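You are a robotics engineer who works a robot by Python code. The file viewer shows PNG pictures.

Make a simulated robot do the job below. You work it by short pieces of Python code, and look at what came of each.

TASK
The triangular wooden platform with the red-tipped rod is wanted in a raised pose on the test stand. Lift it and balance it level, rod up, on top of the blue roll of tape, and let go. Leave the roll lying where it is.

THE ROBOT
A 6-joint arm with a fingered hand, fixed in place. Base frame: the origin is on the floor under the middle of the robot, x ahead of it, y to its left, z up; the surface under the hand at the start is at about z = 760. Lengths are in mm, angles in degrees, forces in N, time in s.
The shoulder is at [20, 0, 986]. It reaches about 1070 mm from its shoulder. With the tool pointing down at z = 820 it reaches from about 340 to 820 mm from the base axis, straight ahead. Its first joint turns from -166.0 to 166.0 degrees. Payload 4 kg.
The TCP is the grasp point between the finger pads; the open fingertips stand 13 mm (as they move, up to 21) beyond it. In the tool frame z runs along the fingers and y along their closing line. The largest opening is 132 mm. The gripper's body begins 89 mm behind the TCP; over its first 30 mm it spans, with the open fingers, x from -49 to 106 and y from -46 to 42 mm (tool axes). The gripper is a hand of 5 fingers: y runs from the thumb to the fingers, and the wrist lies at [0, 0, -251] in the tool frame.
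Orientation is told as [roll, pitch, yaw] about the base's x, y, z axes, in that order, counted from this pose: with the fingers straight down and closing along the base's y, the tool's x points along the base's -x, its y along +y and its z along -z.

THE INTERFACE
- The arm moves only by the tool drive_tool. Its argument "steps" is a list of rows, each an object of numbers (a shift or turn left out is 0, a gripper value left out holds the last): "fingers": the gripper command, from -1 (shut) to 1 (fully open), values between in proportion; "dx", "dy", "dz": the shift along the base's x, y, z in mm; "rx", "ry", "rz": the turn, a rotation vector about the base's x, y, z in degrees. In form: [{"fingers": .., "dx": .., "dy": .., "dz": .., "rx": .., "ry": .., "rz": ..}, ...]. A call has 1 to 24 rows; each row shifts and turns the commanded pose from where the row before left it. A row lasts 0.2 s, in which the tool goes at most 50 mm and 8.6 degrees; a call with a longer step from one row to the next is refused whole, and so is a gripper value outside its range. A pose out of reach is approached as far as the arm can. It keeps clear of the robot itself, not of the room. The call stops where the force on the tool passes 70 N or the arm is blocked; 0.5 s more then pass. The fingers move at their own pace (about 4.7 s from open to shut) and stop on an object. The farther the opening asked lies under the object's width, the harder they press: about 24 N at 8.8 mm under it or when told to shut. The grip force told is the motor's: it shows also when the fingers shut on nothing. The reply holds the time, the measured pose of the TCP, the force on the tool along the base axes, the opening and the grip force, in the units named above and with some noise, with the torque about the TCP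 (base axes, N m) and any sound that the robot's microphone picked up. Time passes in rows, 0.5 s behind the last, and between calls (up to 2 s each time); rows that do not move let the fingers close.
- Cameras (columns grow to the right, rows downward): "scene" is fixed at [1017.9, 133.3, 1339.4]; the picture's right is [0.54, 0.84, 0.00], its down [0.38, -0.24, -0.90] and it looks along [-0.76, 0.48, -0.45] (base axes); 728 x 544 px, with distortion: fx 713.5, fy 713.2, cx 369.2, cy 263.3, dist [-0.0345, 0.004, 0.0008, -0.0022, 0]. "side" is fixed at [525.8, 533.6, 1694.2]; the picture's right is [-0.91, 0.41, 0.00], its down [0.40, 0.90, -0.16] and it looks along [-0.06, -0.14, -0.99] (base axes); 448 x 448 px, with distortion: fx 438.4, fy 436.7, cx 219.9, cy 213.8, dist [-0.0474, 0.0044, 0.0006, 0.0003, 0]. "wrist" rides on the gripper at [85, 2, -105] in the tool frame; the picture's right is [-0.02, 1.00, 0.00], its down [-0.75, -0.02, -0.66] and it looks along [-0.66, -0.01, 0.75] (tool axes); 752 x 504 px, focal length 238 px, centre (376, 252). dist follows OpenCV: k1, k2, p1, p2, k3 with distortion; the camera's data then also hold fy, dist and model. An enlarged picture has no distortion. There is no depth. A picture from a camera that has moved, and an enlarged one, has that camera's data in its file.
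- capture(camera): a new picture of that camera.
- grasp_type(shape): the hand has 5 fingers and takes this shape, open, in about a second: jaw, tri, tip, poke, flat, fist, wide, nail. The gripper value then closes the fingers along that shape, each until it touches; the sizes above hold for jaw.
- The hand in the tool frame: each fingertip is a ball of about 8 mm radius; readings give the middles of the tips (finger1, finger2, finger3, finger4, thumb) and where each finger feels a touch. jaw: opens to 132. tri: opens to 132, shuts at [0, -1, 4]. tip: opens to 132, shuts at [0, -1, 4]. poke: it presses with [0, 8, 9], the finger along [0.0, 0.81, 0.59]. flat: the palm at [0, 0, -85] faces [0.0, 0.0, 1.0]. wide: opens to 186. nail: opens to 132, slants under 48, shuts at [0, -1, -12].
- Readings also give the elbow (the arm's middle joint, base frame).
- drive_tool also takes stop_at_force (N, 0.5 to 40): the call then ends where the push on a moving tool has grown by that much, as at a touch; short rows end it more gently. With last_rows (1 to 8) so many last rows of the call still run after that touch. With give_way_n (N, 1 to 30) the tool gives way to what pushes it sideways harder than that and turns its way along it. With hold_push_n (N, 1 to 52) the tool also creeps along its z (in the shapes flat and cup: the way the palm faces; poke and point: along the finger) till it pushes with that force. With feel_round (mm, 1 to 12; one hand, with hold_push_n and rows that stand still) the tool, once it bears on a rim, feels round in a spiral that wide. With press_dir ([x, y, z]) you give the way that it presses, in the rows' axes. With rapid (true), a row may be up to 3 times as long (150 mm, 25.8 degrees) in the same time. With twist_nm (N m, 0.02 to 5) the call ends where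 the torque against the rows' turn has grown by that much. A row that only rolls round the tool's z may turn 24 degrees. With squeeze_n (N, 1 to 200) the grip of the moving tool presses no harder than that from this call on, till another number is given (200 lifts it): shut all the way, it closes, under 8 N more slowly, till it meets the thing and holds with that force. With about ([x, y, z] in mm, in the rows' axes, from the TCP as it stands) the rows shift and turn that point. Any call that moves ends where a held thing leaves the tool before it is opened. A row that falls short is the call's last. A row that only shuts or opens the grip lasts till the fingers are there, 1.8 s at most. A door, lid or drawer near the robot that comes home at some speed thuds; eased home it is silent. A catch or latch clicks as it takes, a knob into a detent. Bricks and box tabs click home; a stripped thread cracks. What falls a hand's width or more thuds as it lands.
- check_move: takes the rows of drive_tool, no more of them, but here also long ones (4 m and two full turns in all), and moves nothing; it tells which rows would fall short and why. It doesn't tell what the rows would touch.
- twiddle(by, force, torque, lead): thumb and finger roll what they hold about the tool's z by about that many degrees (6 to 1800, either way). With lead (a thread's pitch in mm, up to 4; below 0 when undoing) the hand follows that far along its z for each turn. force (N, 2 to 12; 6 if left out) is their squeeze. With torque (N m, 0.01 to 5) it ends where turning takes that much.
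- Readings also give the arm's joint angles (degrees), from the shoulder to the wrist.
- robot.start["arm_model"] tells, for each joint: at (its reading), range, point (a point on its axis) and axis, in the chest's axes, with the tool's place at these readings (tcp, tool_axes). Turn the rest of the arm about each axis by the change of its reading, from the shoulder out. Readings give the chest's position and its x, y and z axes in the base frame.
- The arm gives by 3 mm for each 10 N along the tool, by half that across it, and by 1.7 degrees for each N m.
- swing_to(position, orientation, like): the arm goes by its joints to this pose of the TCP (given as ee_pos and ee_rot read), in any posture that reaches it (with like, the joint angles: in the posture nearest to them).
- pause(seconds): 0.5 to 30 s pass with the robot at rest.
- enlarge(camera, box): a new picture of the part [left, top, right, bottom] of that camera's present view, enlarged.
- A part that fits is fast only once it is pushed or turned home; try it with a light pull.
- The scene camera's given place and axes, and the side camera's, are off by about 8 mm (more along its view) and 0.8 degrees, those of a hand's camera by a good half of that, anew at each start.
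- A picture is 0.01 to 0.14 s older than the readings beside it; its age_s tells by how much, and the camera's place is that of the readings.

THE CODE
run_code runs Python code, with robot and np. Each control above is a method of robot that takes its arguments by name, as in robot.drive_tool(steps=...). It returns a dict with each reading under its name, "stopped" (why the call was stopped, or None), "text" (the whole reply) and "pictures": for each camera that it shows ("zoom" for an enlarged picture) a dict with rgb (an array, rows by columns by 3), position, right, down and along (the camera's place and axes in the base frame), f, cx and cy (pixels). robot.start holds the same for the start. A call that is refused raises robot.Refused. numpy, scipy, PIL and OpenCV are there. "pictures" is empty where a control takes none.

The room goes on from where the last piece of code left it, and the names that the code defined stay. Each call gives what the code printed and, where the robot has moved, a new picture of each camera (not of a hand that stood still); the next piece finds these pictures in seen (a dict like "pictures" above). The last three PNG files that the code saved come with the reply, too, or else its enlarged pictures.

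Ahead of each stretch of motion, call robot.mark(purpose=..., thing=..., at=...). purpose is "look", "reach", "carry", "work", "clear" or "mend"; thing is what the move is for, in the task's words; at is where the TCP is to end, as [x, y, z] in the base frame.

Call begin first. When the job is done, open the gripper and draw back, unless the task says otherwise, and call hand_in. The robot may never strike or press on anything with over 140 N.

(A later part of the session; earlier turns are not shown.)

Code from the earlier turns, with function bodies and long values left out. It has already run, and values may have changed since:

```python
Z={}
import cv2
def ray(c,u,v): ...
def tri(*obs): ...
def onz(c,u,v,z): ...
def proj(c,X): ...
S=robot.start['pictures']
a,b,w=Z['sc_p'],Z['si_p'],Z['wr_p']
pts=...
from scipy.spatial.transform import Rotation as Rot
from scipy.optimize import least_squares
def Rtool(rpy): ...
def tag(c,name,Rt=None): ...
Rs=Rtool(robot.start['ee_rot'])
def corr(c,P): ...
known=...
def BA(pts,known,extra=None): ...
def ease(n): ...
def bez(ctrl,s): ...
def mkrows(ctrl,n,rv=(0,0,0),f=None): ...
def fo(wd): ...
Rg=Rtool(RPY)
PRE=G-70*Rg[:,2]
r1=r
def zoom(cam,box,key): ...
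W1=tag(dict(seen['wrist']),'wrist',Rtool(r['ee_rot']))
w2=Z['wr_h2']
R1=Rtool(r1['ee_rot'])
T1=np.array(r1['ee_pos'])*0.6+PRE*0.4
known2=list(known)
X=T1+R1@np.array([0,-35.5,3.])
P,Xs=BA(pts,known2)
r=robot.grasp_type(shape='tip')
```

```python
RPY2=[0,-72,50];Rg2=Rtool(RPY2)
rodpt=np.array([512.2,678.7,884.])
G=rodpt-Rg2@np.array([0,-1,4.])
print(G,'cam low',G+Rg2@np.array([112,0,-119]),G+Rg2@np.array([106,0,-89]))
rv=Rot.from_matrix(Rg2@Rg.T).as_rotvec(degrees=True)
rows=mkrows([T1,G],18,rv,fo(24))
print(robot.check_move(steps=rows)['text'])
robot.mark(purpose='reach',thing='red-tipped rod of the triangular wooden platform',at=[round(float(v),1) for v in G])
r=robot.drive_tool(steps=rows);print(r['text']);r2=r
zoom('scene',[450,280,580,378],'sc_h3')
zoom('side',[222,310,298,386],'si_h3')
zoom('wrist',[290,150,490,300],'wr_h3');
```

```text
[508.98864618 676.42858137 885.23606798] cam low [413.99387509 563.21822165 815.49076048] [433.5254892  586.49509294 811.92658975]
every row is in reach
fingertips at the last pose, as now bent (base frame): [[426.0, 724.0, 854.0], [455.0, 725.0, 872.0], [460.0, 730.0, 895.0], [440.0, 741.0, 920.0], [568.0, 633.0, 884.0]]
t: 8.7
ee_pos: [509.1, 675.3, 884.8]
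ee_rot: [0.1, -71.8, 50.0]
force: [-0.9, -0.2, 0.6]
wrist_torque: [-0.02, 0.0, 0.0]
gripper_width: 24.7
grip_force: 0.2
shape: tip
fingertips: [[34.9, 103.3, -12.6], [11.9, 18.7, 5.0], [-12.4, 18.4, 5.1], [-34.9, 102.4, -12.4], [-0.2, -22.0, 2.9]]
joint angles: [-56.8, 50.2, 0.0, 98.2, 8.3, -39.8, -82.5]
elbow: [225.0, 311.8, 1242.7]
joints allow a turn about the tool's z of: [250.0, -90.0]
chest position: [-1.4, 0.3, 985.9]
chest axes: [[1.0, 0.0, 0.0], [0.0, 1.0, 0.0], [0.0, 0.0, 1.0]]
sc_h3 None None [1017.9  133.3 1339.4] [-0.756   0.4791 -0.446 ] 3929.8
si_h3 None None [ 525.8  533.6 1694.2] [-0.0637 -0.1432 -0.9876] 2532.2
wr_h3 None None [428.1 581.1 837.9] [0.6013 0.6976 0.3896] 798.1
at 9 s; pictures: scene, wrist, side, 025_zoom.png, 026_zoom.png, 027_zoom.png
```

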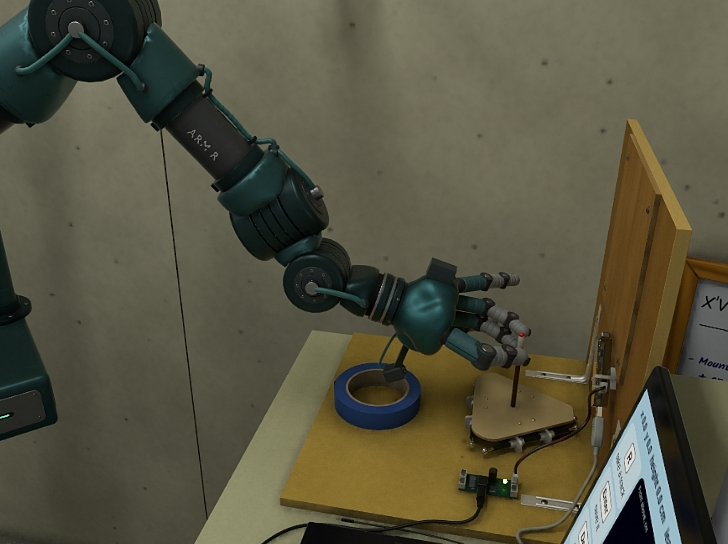

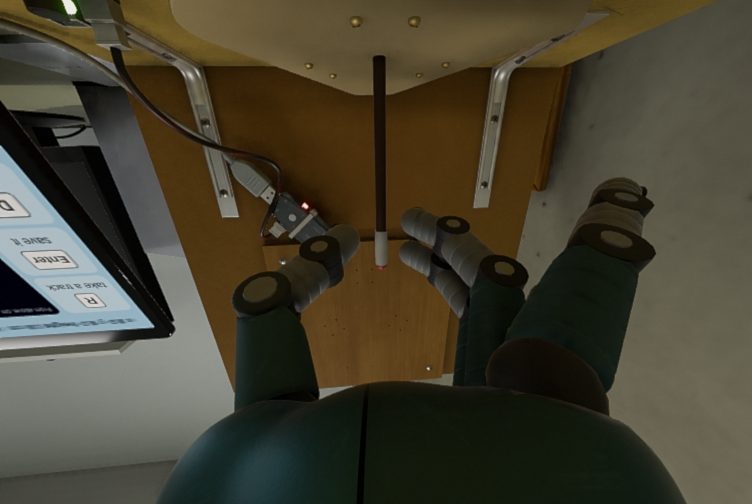

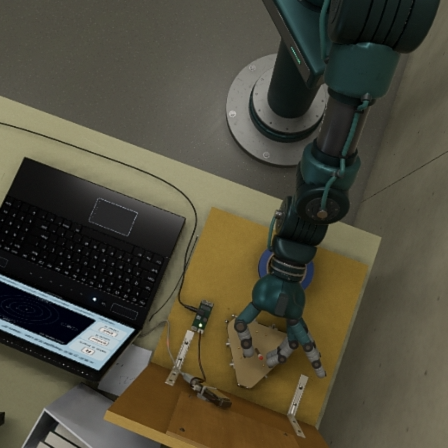

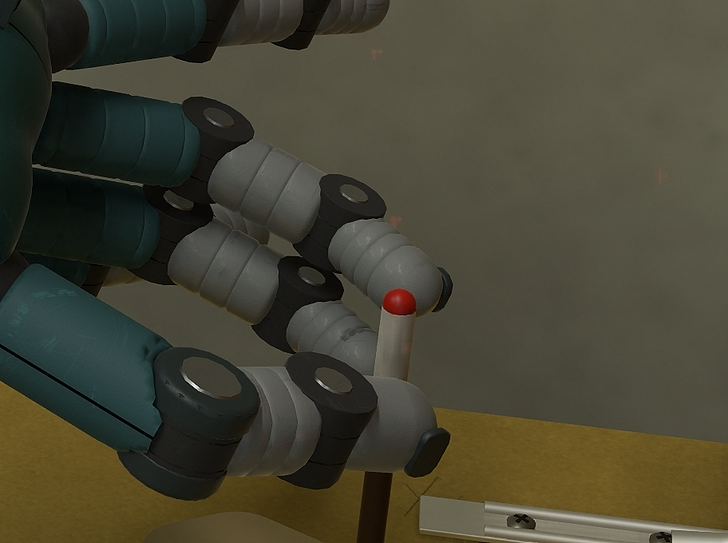

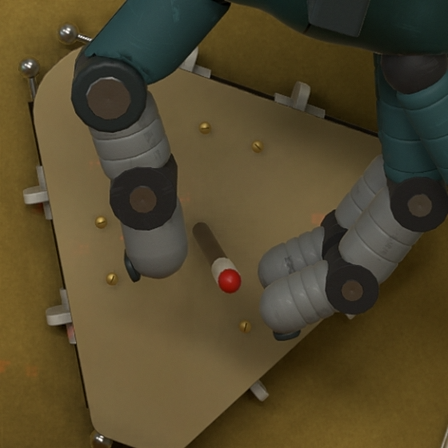

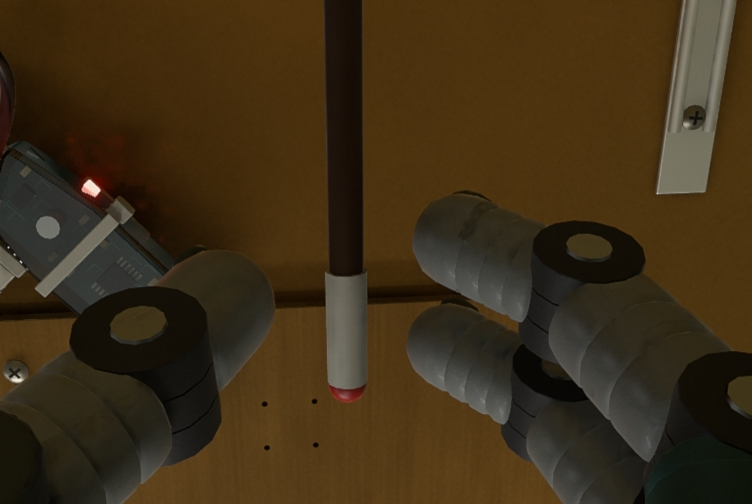

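```python
C={k:corr(v,P) for k,v in Z.items()}
fw=np.array([np.cos(np.radians(50)),np.sin(np.radians(50)),0]);lf=Rg2[:,1]
tip,e=tri((C['sc_h3'],398.5,304),(C['si_h3'],229.5,280.5),(C['wr_h3'],347.5,384));print(tip,e)
for nm,o in dict(f3=[('sc_h3',405,281),('si_h3',286,309),('wr_h3',449,345)],f2=[('si_h3',283,270),('wr_h3',457,238)],th=[('sc_h3',391,424),('si_h3',157,248),('wr_h3',221,303)]).items():
    X,e=tri(*[(C[k],u,v) for k,u,v in o]);d=X-tip;print(nm,'fwd',(d@fw).round(1),'left',(d@lf).round(1),'z',X[2],e)
```

```text
[511.6 679.4 900. ] [0.3, 0.6, 0.5]
f3 fwd 3.7 left 19.3 z 894.2 [0.6, 0.5, 0.4]
f2 fwd -4.1 left 18.6 z 871.3 [0.2, 0.2]
th fwd -1.1 left -21.9 z 883.5 [0.4, 0.6, 0.5]
at 9 s; pictures: none, as the robot has not moved
```

```python
d=1.2*lf+0.3*fw
rows=[dict(fingers=-1,dx=float(d[0]),dy=float(d[1]))]+[dict(fingers=-1)]*2
r=robot.drive_tool(steps=rows,squeeze_n=14);print(r['text']);r3=r
zoom('scene',[440,300,620,470],'sc_h4')
zoom('side',[222,310,298,386],'si_h4')
zoom('wrist',[290,150,490,300],'wr_h4');
```

```text
t: 9.7
ee_pos: [510.0, 676.5, 886.7]
ee_rot: [0.1, -71.8, 50.0]
force: [0.4, -0.2, 0.8]
mean force: [-0.12, 0.19, -0.15]
wrist_torque: [0.01, 0.04, 0.0]
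gripper_width: 7.4
grip_force: 0.1
shape: tip
fingertips: [[34.9, 103.3, -12.6], [12.2, 11.2, 4.8], [-12.5, 11.1, 5.6], [-34.9, 102.4, -12.4], [-0.3, -14.1, 2.8]]
touch: [-, -, -, -, [0.5, -3.8, 3.9]]
joint angles: [-57.0, 50.2, 0.0, 98.0, 8.5, -39.6, -82.4]
elbow: [227.0, 319.2, 1245.0]
joints allow a turn about the tool's z of: [250.0, -90.0]
chest position: [-1.4, 0.3, 985.9]
chest axes: [[1.0, 0.0, 0.0], [0.0, 1.0, 0.0], [0.0, 0.0, 1.0]]
sc_h4 None None [1017.9  133.3 1339.4] [-0.756   0.4791 -0.446 ] 2256.3
si_h4 None None [ 525.8  533.6 1694.2] [-0.0637 -0.1432 -0.9876] 2532.2
wr_h4 None None [426.4 581.3 837.5] [0.6017 0.6967 0.3907] 798.1
at 10 s; pictures: scene, wrist, side, 030_zoom.png, 031_zoom.png, 032_zoom.png
```

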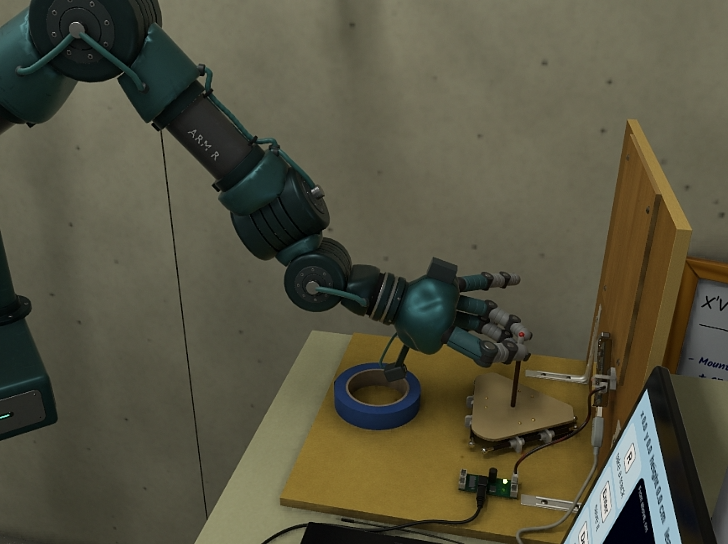

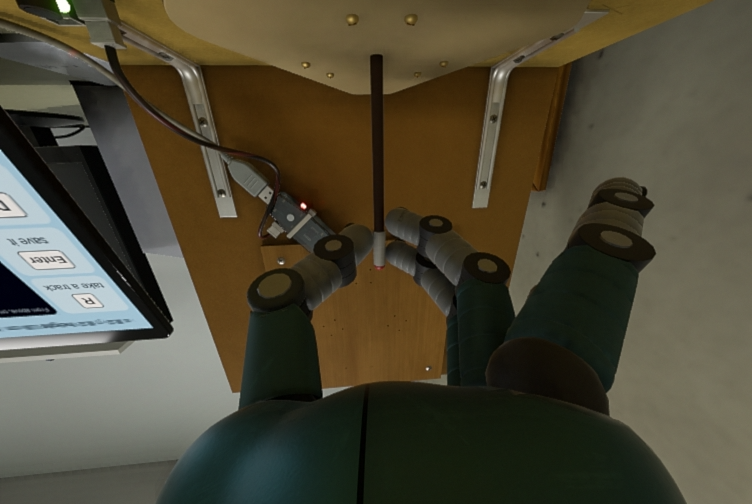

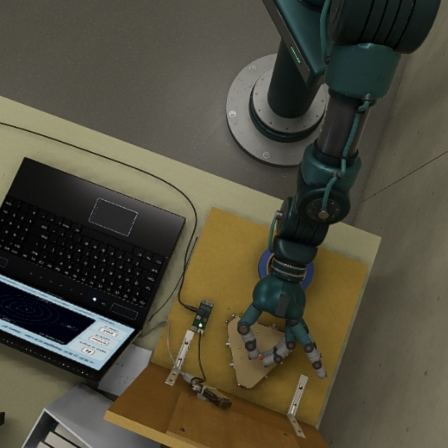

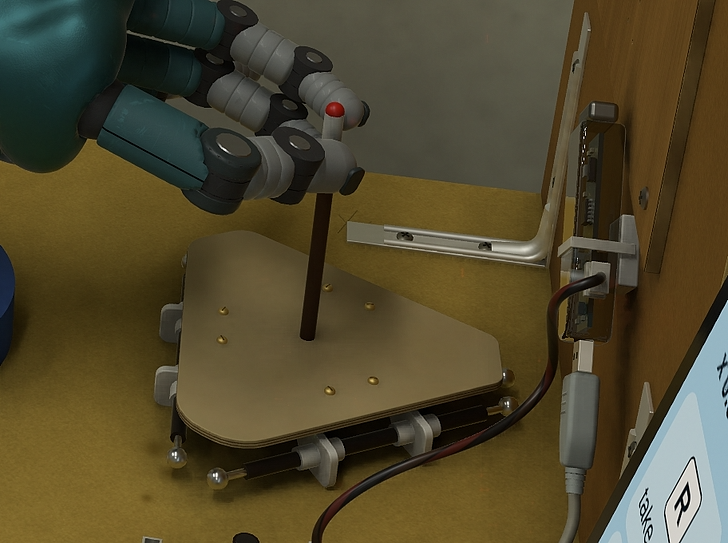

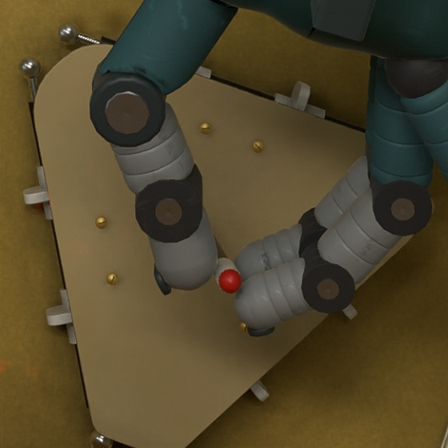

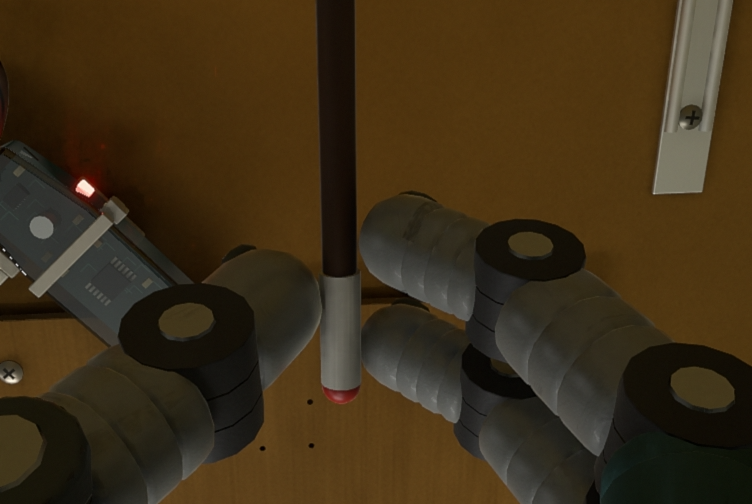

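```python
r=robot.drive_tool(steps=[dict(fingers=-1)]*3);print(r['text']);r3=r
zoom('scene',[440,300,620,470],'sc_h4')
zoom('side',[222,310,298,386],'si_h4')
zoom('wrist',[290,150,490,300],'wr_h4');
```

```text
t: 10.9
ee_pos: [510.0, 676.5, 886.8]
ee_rot: [0.1, -71.8, 50.0]
force: [-0.6, 0.4, 1.2]
mean force: [-0.06, 0.0, 0.06]
wrist_torque: [-0.02, 0.0, 0.01]
gripper_width: 3.4
grip_force: 14.2
shape: tip
fingertips: [[35.6, 88.8, -0.7], [12.2, 7.0, 5.5], [-11.9, 8.2, 4.5], [-35.4, 87.9, -1.2], [0.7, -10.8, 2.6]]
touch: [-, [11.1, 2.5, 5.7], [-11.4, 2.0, 3.5], -, [0.3, -4.0, 2.8]]
joint angles: [-56.9, 50.2, 0.0, 98.0, 8.4, -39.5, -82.4]
elbow: [224.3, 316.7, 1248.7]
joints allow a turn about the tool's z of: [250.0, -90.0]
chest position: [-1.4, 0.3, 985.9]
chest axes: [[1.0, 0.0, 0.0], [0.0, 1.0, 0.0], [0.0, 0.0, 1.0]]
sc_h4 None None [1017.9  133.3 1339.4] [-0.756   0.4791 -0.446 ] 2256.3
si_h4 None None [ 525.8  533.6 1694.2] [-0.0637 -0.1432 -0.9876] 2532.2
wr_h4 None None [426.4 581.4 837.6] [0.6018 0.6969 0.39  ] 798.1
at 11 s; pictures: scene, wrist, side, 035_zoom.png, 036_zoom.png, 037_zoom.png
```

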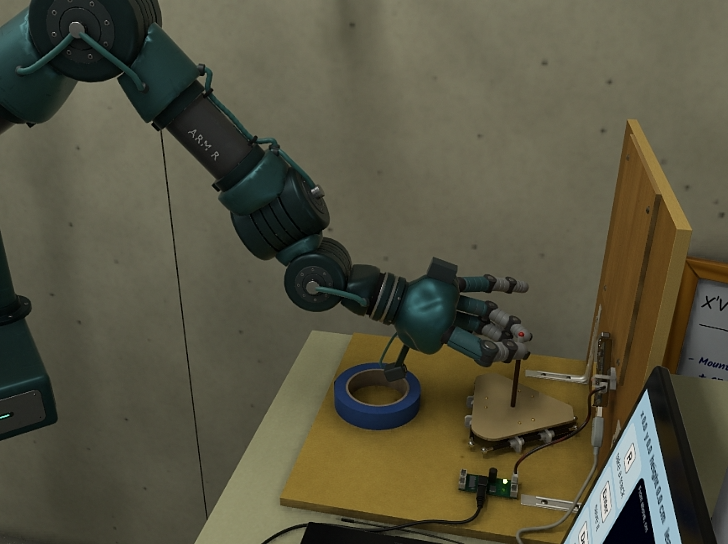

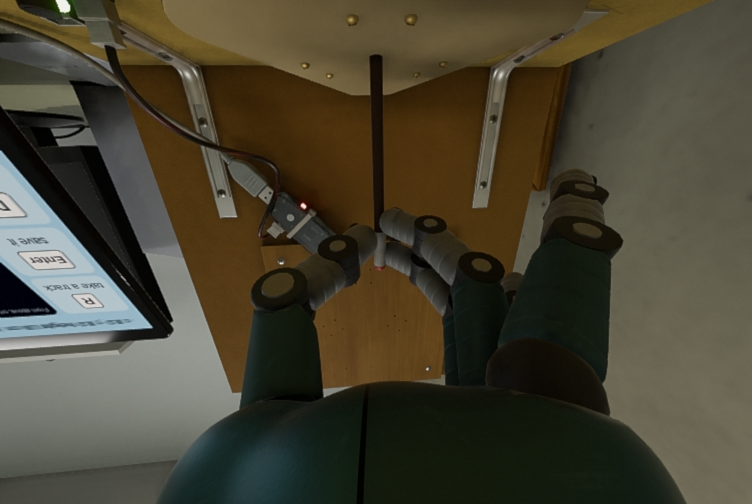

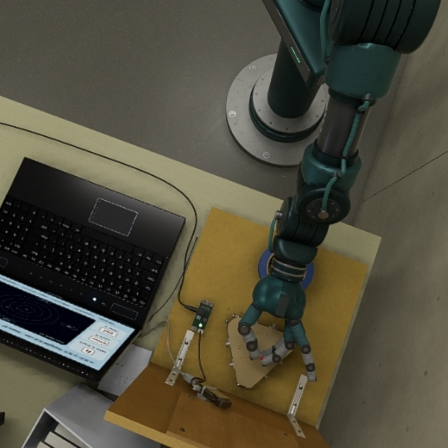

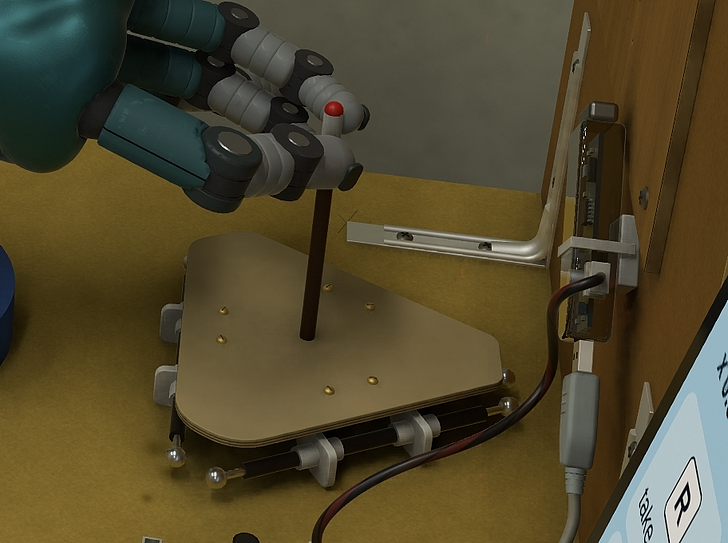

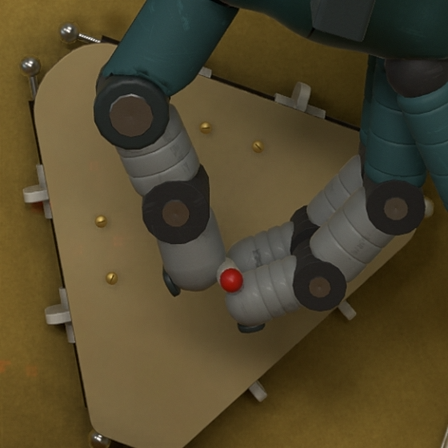

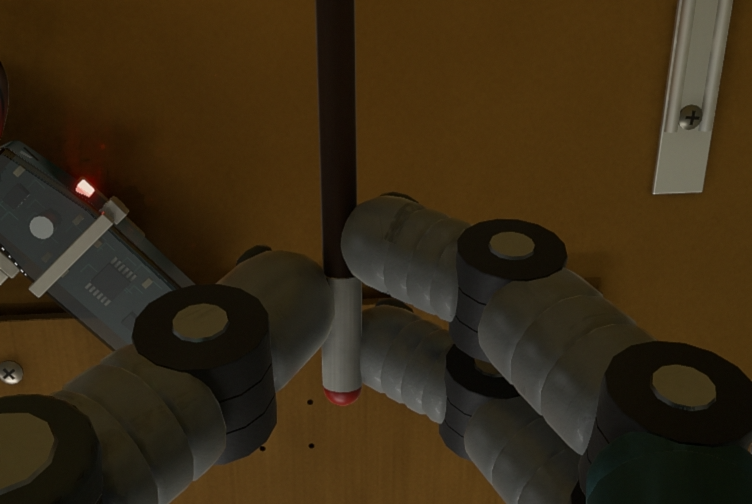

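```python
D=Xs['tape']-Xs['base'];D[2]=0
G2=G+d
robot.mark(purpose='carry',thing='triangular wooden platform',at=[round(float(v),1) for v in G2+D+[0,0,25]])
L=D*0.1+[0,0,44]
rows=mkrows([[0,0,0],[0,0,32],L],8)
r=robot.drive_tool(steps=rows);print(r['text']);r4=r
zoom('scene',[420,270,600,450],'sc_h5')
zoom('side',[212,295,312,395],'si_h5')
zoom('wrist',[200,0,560,290],'wr_h5');
```

```text
t: 12.8
ee_pos: [496.7, 664.4, 929.2]
ee_rot: [0.1, -71.8, 50.0]
force: [0.6, -0.1, -0.1]
wrist_torque: [0.01, 0.05, 0.0]
gripper_width: 3.6
grip_force: 14.3
shape: tip
fingertips: [[35.4, 80.7, 3.4], [12.2, 7.0, 5.5], [-11.9, 8.2, 4.5], [-34.0, 77.4, 3.5], [0.7, -10.8, 2.6]]
touch: [-, [11.6, 1.5, 5.3], [-10.8, 1.3, 2.1], -, [0.0, -3.8, 2.3]]
joint angles: [-57.3, 44.6, 0.0, 101.5, 8.7, -37.4, -82.4]
elbow: [209.5, 294.6, 1280.0]
joints allow a turn about the tool's z of: [250.0, -90.0]
chest position: [-1.4, 0.3, 985.9]
chest axes: [[1.0, 0.0, 0.0], [0.0, 1.0, 0.0], [0.0, 0.0, 1.0]]
sc_h5 None None [1017.9  133.3 1339.4] [-0.756   0.4791 -0.446 ] 2136.0
si_h5 None None [ 525.8  533.6 1694.2] [-0.0637 -0.1432 -0.9876] 1926.6
wr_h5 None None [415.5 568.6 881.5] [0.6021 0.6969 0.3895] 412.8
at 13 s; pictures: scene, wrist, side, 040_zoom.png, 041_zoom.png, 042_zoom.png
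```

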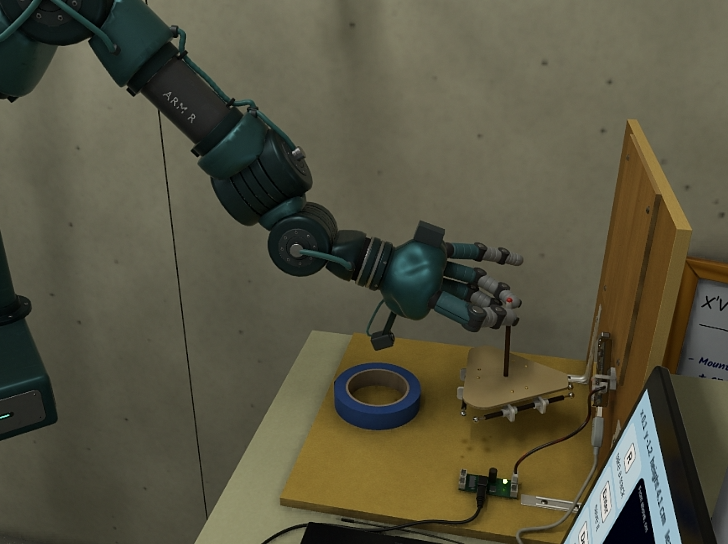

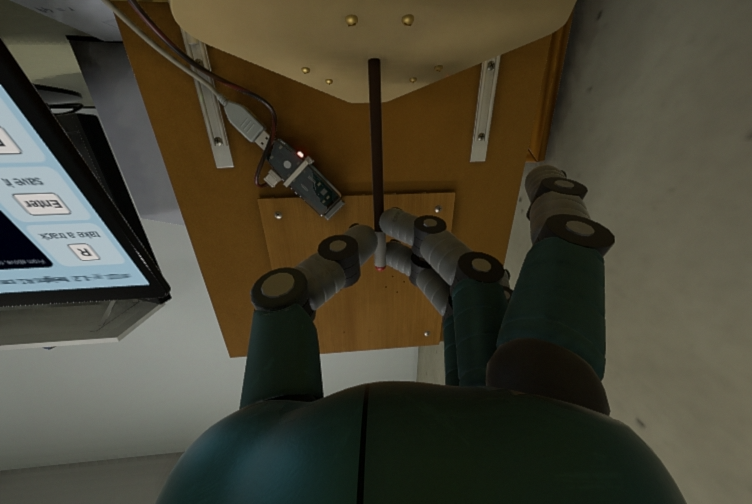

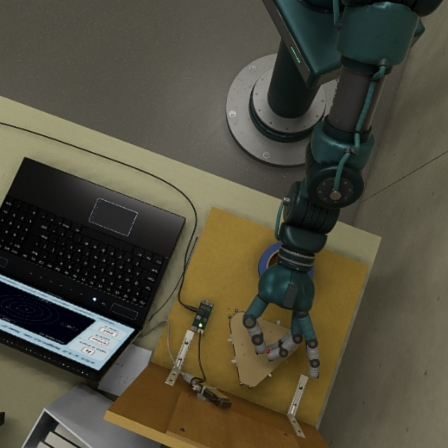

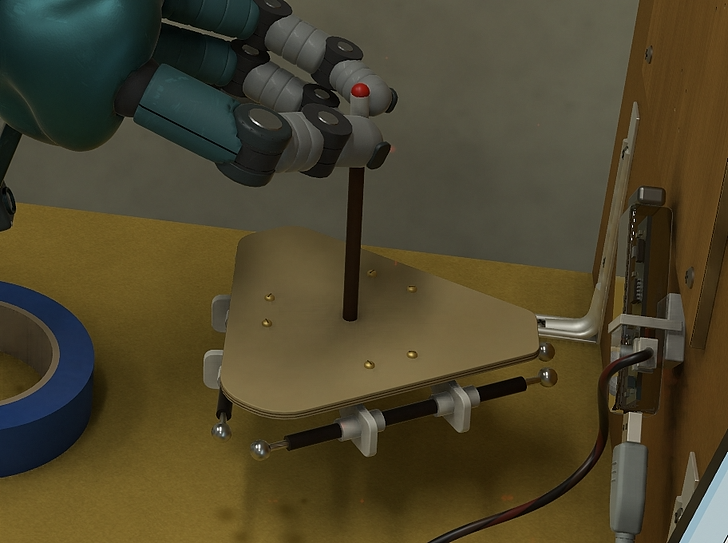

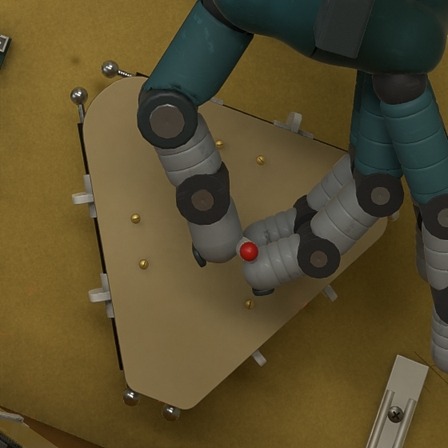

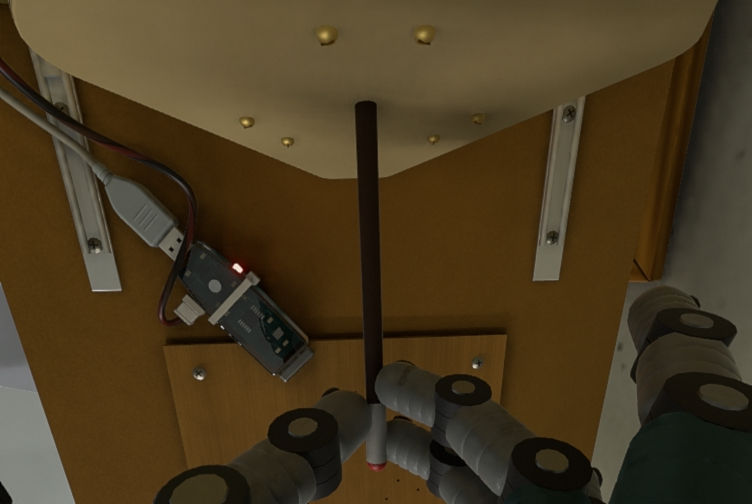

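```python
model={k:Xs[k]-Xs['base'] for k in ['tip','base','s1','s2','s3','s4','s5','s6','ballA','ballB','ballC','ballD']}
def fitpose(obs,x0):
    def res(x):
        Rm=Rot.from_rotvec(x[3:],degrees=True).as_matrix();o=[]
        for key,dct in obs.items():
            c=corr(Z[key],P)
            for k,uv in dct.items():
                p,dd=ray(c,*uv);o+=list(np.cross(x[:3]+Rm@model[k]-p,dd))
        return np.array(o)
    s=least_squares(res,np.r_[x0,0,0,0]);print('pos',s.x[:3].round(1),'rotvec',s.x[3:].round(2),'about left',(s.x[3:]@lf).round(2),'about fwd',(s.x[3:]@fw).round(2),'rms',np.sqrt(np.mean(s.fun**2)).round(2));return s.x
pose=fitpose({'sc_h5':dict(tip=(360,91.5),base=(350,317.5),s1=(266.5,323),s2=(269.5,297.5),s3=(371,273),s4=(412,289),s5=(412,354.5),s6=(369.5,364.5),ballA=(221,431),ballB=(260,449)),
'si_h5':dict(tip=(248.5,251.5),s1=(220,145),s2=(261,160),s4=(249.5,304),s5=(144,264),s6=(136,218),ballA=(110,69),ballB=(79,95)),
'wr_h5':dict(tip=(377,462),base=(366,103),s1=(326,35),s2=(425,35),s3=(478,119),s4=(433,139),s5=(288,142),s6=(247,122))},Xs['base']+L)
print('expected',Xs['base']+L)
```

```text
pos [503.5 669.4 840.3] rotvec [ 1.6  -2.71 -1.25] about left -2.97 about fwd -1.05 rms 0.38
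expected [499.84602109 666.7477114  840.83342182]
at 13 s; pictures: none, as the robot has not moved
```

```python
z=robot.enlarge(camera='wrist',box=[200,0,560,290]);print(z['text'])
def shift(A,Bm,box):
    x0,y0,x1,y1=box
    ga=cv2.cvtColor(np.ascontiguousarray(A),cv2.COLOR_RGB2GRAY).astype(np.float32);gb=cv2.cvtColor(np.ascontiguousarray(Bm),cv2.COLOR_RGB2GRAY).astype(np.float32)
    m=cv2.matchTemplate(gb[max(0,y0-15):y1+30,x0-20:x1+20],ga[y0:y1,x0:x1],cv2.TM_CCOEFF_NORMED);_,v,_,l=cv2.minMaxLoc(m)
    return l[0]-20,l[1]-(y0-max(0,y0-15)),round(v,2)
print([shift(Z['wr_h5']['rgb'],z['pictures']['zoom']['rgb'],bx) for bx in [(235,110,300,152),(310,20,440,50),(345,90,390,120)]])
```

```text
1.74 times; it has an f, cx and cy of its own
[(0, 0, 1.0), (0, 0, 1.0), (0, 0, 1.0)]
at 13 s; pictures: 044_zoom.png
```

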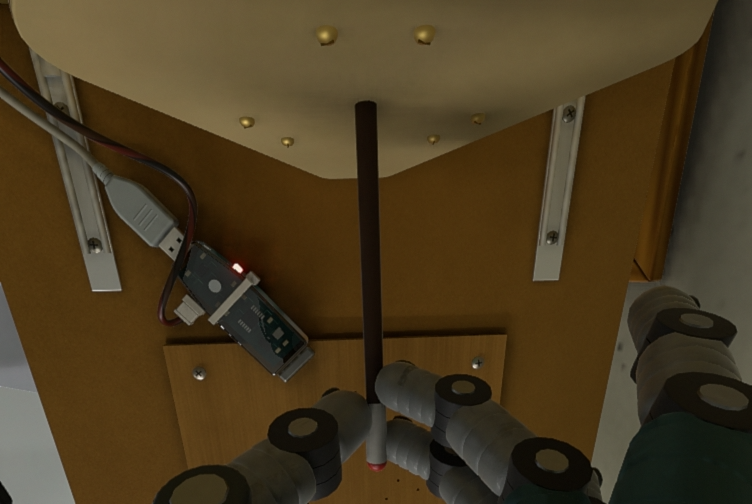

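```python
Tc=G2+L
rv=np.array([-pose[3],-pose[4],0])
off=Rot.from_rotvec(rv,degrees=True).apply(pose[:3]-Tc)
tgt=np.array([Xs['tape'][0],Xs['tape'][1],832.5])-off
print(tgt)
rows=mkrows([Tc,Tc+(tgt-Tc)*[0.5,0.5,0]+[0,0,2],tgt+[0,0,10],tgt],12,rv)
r=robot.drive_tool(steps=rows);print(r['text']);r5=r;Tc=tgt
zoom('scene',[290,265,470,445],'sc_h6')
zoom('side',[240,222,340,322],'si_h6')
zoom('wrist',[200,0,560,290],'wr_h6');
```

```text
[384.5209808  556.58845555 921.78965012]
t: 15.3
ee_pos: [384.8, 555.6, 922.6]
ee_rot: [2.3, -69.2, 47.9]
force: [-0.1, -0.4, -0.6]
wrist_torque: [0.0, 0.03, 0.04]
gripper_width: 3.6
grip_force: 13.6
shape: tip
fingertips: [[35.4, 80.7, 3.4], [12.2, 7.0, 5.5], [-11.9, 8.2, 4.5], [-34.0, 77.4, 3.5], [0.7, -10.8, 2.6]]
touch: [-, [11.0, 2.4, 5.6], [-10.7, 2.9, 1.6], -, [-0.1, -4.3, 2.3]]
joint angles: [-63.9, 34.7, 0.0, 128.6, 19.9, -50.2, -68.7]
elbow: [147.3, 261.5, 1338.7]
joints allow a turn about the tool's z of: [240.0, -100.0]
chest position: [-1.4, 0.3, 985.9]
chest axes: [[1.0, 0.0, 0.0], [0.0, 1.0, 0.0], [0.0, 0.0, 1.0]]
sc_h6 None None [1017.9  133.3 1339.4] [-0.756   0.4791 -0.446 ] 2144.0
si_h6 None None [ 525.8  533.6 1694.2] [-0.0637 -0.1432 -0.9876] 1944.8
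wr_h6 None None [301.6 460.  879.1] [0.6163 0.7066 0.3479] 412.8
at 15 s; pictures: scene, wrist, side, 046_zoom.png, 047_zoom.png, 048_zoom.png
```

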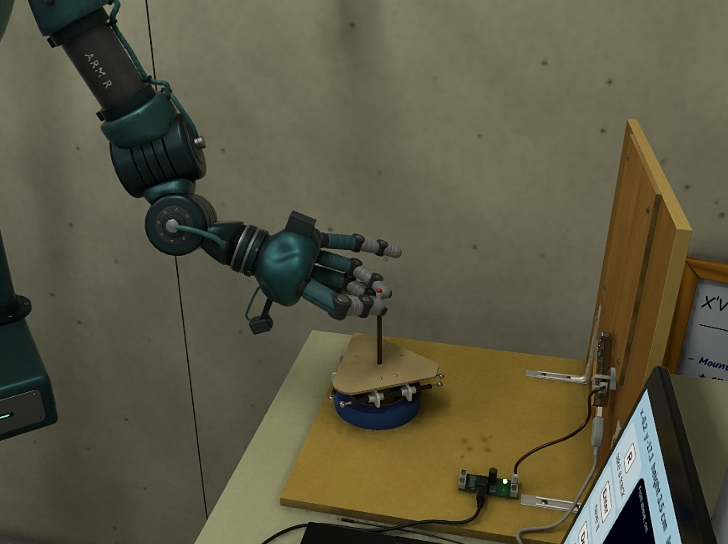

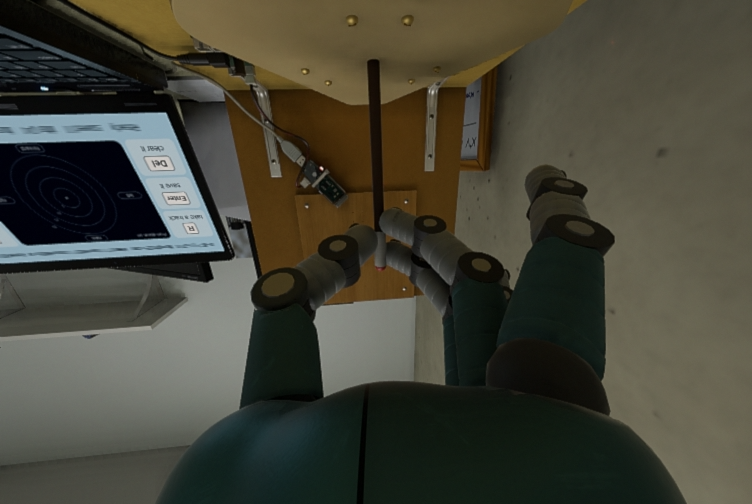

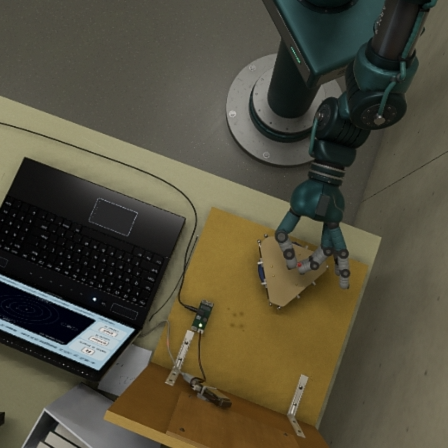

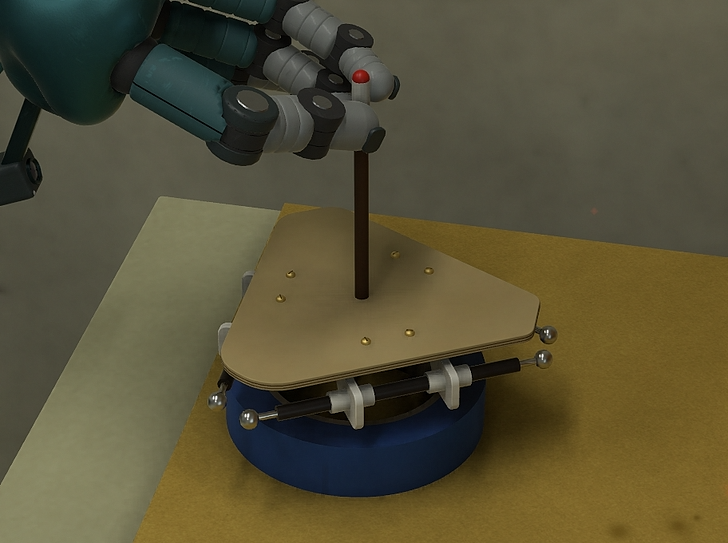

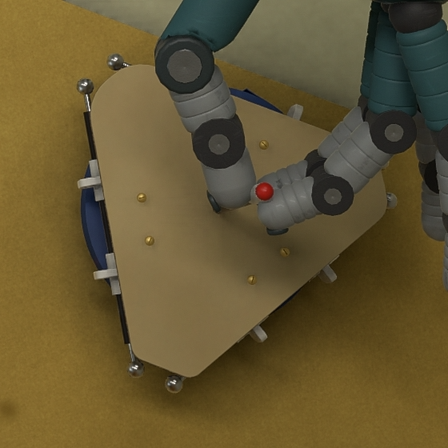

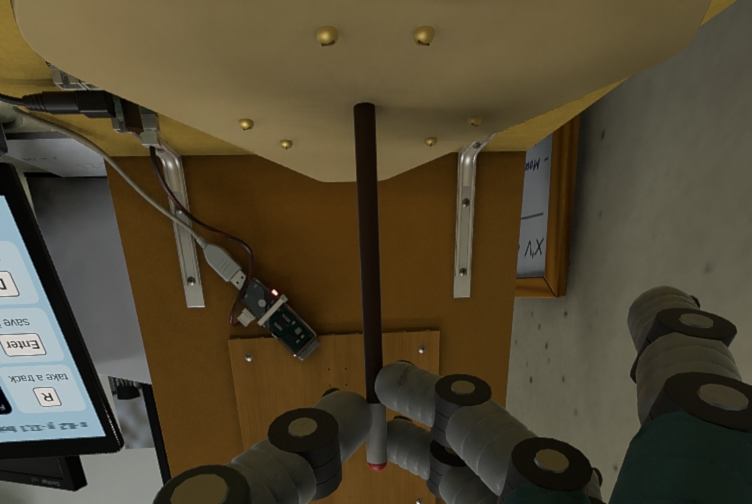

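```python
obs={'sc_h6':dict(tip=(360.5,78),base=(362,295.5),s1=(280.5,298.5),s2=(290.5,274),s3=(395,254.5),s4=(429,270.5),s5=(410,332.5),s6=(365.5,341),ballA=(216,400.5),ballB=(248,419)),
'si_h6':dict(tip=(264,191),s2=(264,144.5),s3=(285,252),s4=(252,280),s5=(150,240.5),s6=(141.5,198),ballA=(115,61.5),ballB=(85,86.5)),
'wr_h6':dict(tip=(377,462),base=(364.5,105),s1=(326,36),s2=(423.5,35.5),s3=(475,121),s4=(430,141),s5=(286,144),s6=(246,124))}
x0=np.r_[Xs['tape'][:2],832]
pose=fitpose(obs,x0)
pose2=fitpose({k:obs[k] for k in ('sc_h6','si_h6')},x0)
print('tape',Xs['tape'])
for p in (pose,pose2):
    ft=p[:3]+Rot.from_rotvec(p[3:],degrees=True).apply([0,0,-26]);print('feet centre - tape',(ft-Xs['tape']).round(1))
```

```text
pos [388.7 559.7 832.1] rotvec [ 0.54 -1.05 -1.83] about left -1.09 about fwd -0.46 rms 0.39
pos [389.2 559.5 833.4] rotvec [ 0.75 -0.99 -1.87] about left -1.21 about fwd -0.28 rms 0.16
tape [387.93642024 558.15982259 796.30258509]
feet centre - tape [1.2 1.7 9.8]
feet centre - tape [ 1.8  1.6 11.1]
at 15 s; pictures: none, as the robot has not moved
```

```python
rv=np.array([-0.62,1.02,0])
ft=np.array([389.4,559.8,806.7])
off=Rot.from_rotvec(rv,degrees=True).apply(ft-Tc)
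dd=np.r_[Xs['tape'][:2],799.0]-off-Tc;print(dd)
rows=[]
for fxy,fz in zip([.3,.4,.3,0],[.2,.32,.28,.2]):
    rows.append(dict(dx=float(dd[0]*fxy),dy=float(dd[1]*fxy),dz=float(dd[2]*fz),rx=float(rv[0]*fxy),ry=float(rv[1]*fxy)))
rows+=[dict(dz=-1.0)]*2+[dict(dz=-0.7)]*3
r=robot.drive_tool(steps=rows,stop_at_force=2.5);print(r['text']);r6=r
zoom('scene',[290,265,470,445],'sc_h7')
zoom('side',[240,222,340,322],'si_h7')
zoom('scene',[325,350,450,440],'sc_f7');
```

```text
[ 0.58622167 -0.39421968 -7.60337313]
t: 17.5
ee_pos: [385.5, 555.5, 911.1]
ee_rot: [4.3, -67.8, 46.1]
force: [0.5, 0.3, 0.1]
wrist_torque: [0.0, -0.04, 0.02]
gripper_width: 3.6
grip_force: 14.0
shape: tip
fingertips: [[34.7, 77.5, 3.3], [12.2, 7.0, 5.5], [-11.9, 8.2, 4.5], [-34.0, 77.4, 3.5], [0.7, -10.8, 2.6]]
touch: [-, [11.4, 2.4, 5.7], [-10.7, 2.5, 2.6], -, [0.0, -4.6, 3.3]]
joint angles: [-63.3, 35.4, 0.0, 128.4, 18.2, -49.7, -69.4]
elbow: [154.7, 264.2, 1335.5]
joints allow a turn about the tool's z of: [240.0, -100.0]
chest position: [-1.4, 0.3, 985.9]
chest axes: [[1.0, 0.0, 0.0], [0.0, 1.0, 0.0], [0.0, 0.0, 1.0]]
sc_h7 None None [1017.9  133.3 1339.4] [-0.756   0.4791 -0.446 ] 2144.0
si_h7 None None [ 525.8  533.6 1694.2] [-0.0637 -0.1432 -0.9876] 1944.8
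sc_f7 None None [1017.9  133.3 1339.4] [-0.756   0.4791 -0.446 ] 4143.6
at 18 s; pictures: scene, wrist, side, 051_zoom.png, 052_zoom.png, 053_zoom.png
```

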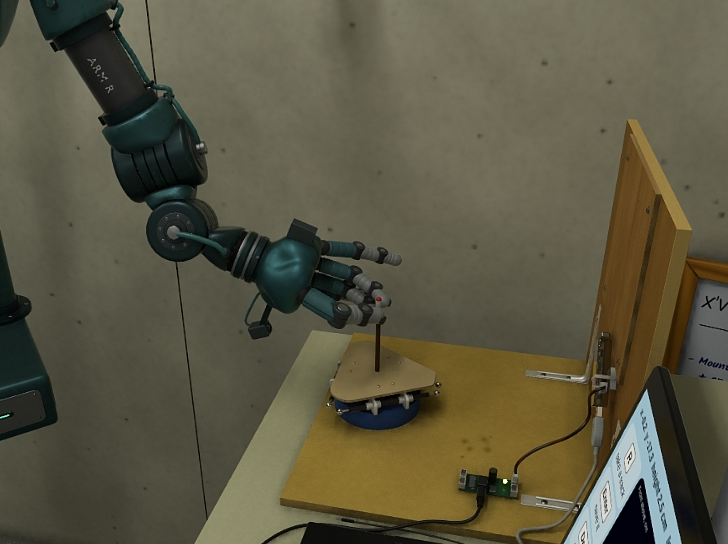

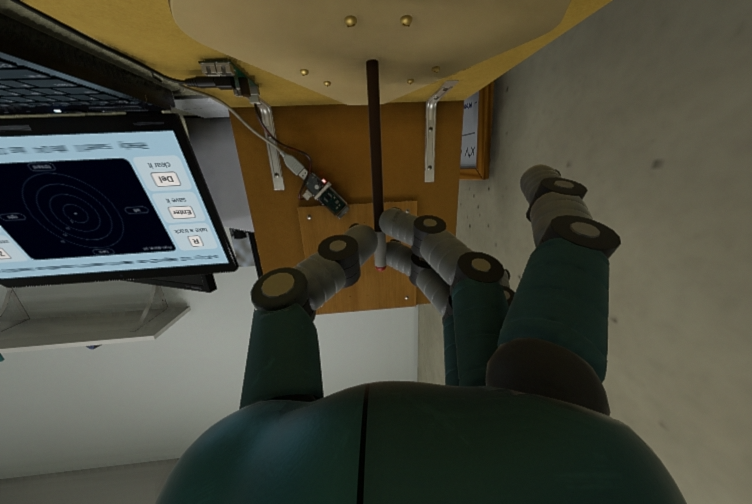

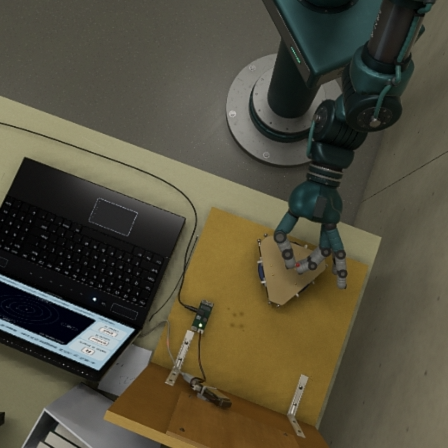

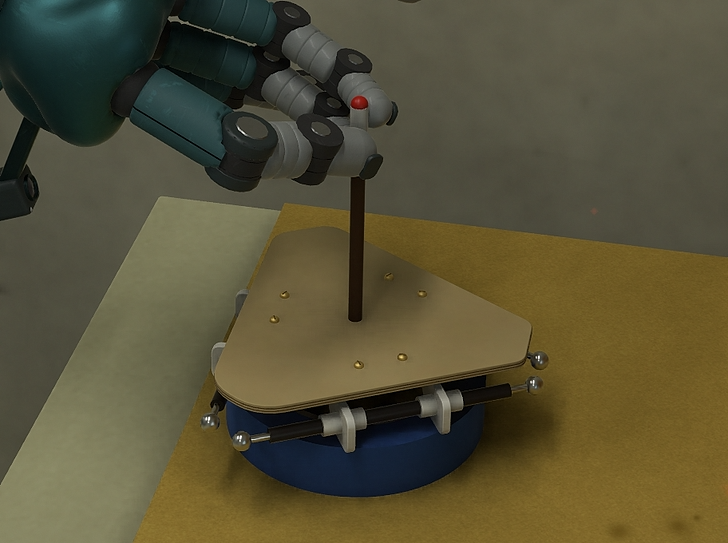

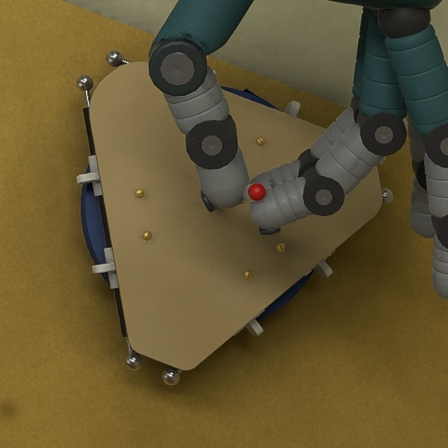

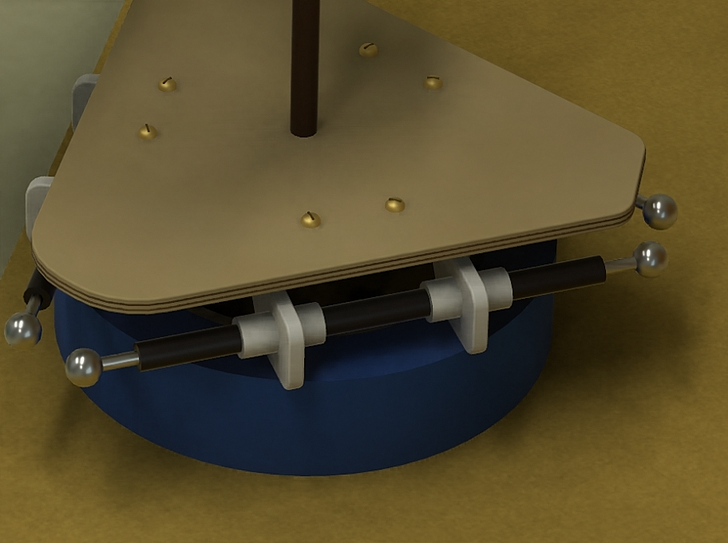

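```python
obs={'sc_h7':dict(tip=(359,104),base=(355,317.5),s1=(274.5,319.5),s2=(284.5,295),s3=(388.5,276),s4=(422,294),s5=(402,357),s6=(358.5,365),ballA=(210,421),ballB=(241,440.5)),
'si_h7':dict(tip=(257,191.5),s2=(261,141.5),s3=(281,247.5),s4=(248,274.5),s5=(147,236),s6=(139.5,193.5),ballA=(115,58.5),ballB=(85,83))}
pose=fitpose(obs,x0)
o0={'sc_p':{},'si_p':{}}
for k in model:
    for c,u,v in pts[k]:
        if c is a:o0['sc_p'][k]=(u,v)
        if c is b:o0['si_p'][k]=(u,v)
p0=fitpose(o0,Xs['base']);print('raised by',pose[2]-p0[2])
C={k:corr(v,P) for k,v in Z.items()}
Xf=onz(C['sc_t'],350,384,Xs['tape'][2]);print([(h,proj(C['sc_t'],Xf-[0,0,h]).round(1)) for h in (24,25,26)])
print(r6['stopped'])
```

```text
pos [387.7 557.5 821.8] rotvec [ 0.02  0.09 -2.03] about left 0.04 about fwd 0.08 rms 0.18
pos [512.3 678.8 796.9] rotvec [-0.02  0.18  0.04] about left 0.13 about fwd 0.12 rms 0.11
raised by 24.90669461381742
[(24, array([349. , 470.9])), (25, array([348.9, 474.5])), (26, array([348.9, 478. ]))]
None
at 18 s; pictures: none, as the robot has not moved
```

```python
Tn=np.array(r6['ee_pos']);back=-55*fw+[0,0,105]
rows=[dict(fingers=fo(30))]+mkrows([[0,0,0],-40*fw+[0,0,25],back],14,f=1)
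ck=robot.check_move(steps=rows)['text'];print(ck)
assert 'every row is in reach' in ck
robot.mark(purpose='clear',thing='triangular wooden platform',at=[round(float(v),1) for v in Tn+back])
r=robot.drive_tool(steps=rows);print(r['text'])
zoom('scene',[290,265,470,445],'sc_h8')
zoom('side',[240,222,340,322],'si_h8')
zoom('scene',[325,350,450,440],'sc_f8');
```

```text
every row is in reach
fingertips at the last pose, as now bent (base frame): [[284.0, 557.0, 983.0], [345.0, 518.0, 1003.0], [351.0, 525.0, 1025.0], [303.0, 576.0, 1048.0], [360.0, 508.0, 1014.0]]
t: 22.0
ee_pos: [351.5, 514.2, 1015.0]
ee_rot: [4.3, -67.8, 46.1]
force: [0.5, -0.1, 0.1]
wrist_torque: [-0.02, 0.0, -0.01]
gripper_width: 131.8
grip_force: 0.0
shape: tip
fingertips: [[34.8, 101.9, -12.7], [12.3, 73.5, 4.8], [-11.5, 73.8, 4.7], [-34.9, 102.1, -12.6], [0.2, -76.2, 3.0]]
joint angles: [-64.9, 18.2, 0.0, 134.2, 16.9, -38.4, -72.1]
elbow: [97.1, 162.3, 1405.3]
joints allow a turn about the tool's z of: [240.0, -100.0]
chest position: [-1.4, 0.3, 985.9]
chest axes: [[1.0, 0.0, 0.0], [0.0, 1.0, 0.0], [0.0, 0.0, 1.0]]
sc_h8 None None [1017.9  133.3 1339.4] [-0.756   0.4791 -0.446 ] 2144.0
si_h8 None None [ 525.8  533.6 1694.2] [-0.0637 -0.1432 -0.9876] 1944.8
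sc_f8 None None [1017.9  133.3 1339.4] [-0.756   0.4791 -0.446 ] 4143.6
at 22 s; pictures: scene, wrist, side, 057_zoom.png, 058_zoom.png, 059_zoom.png
```

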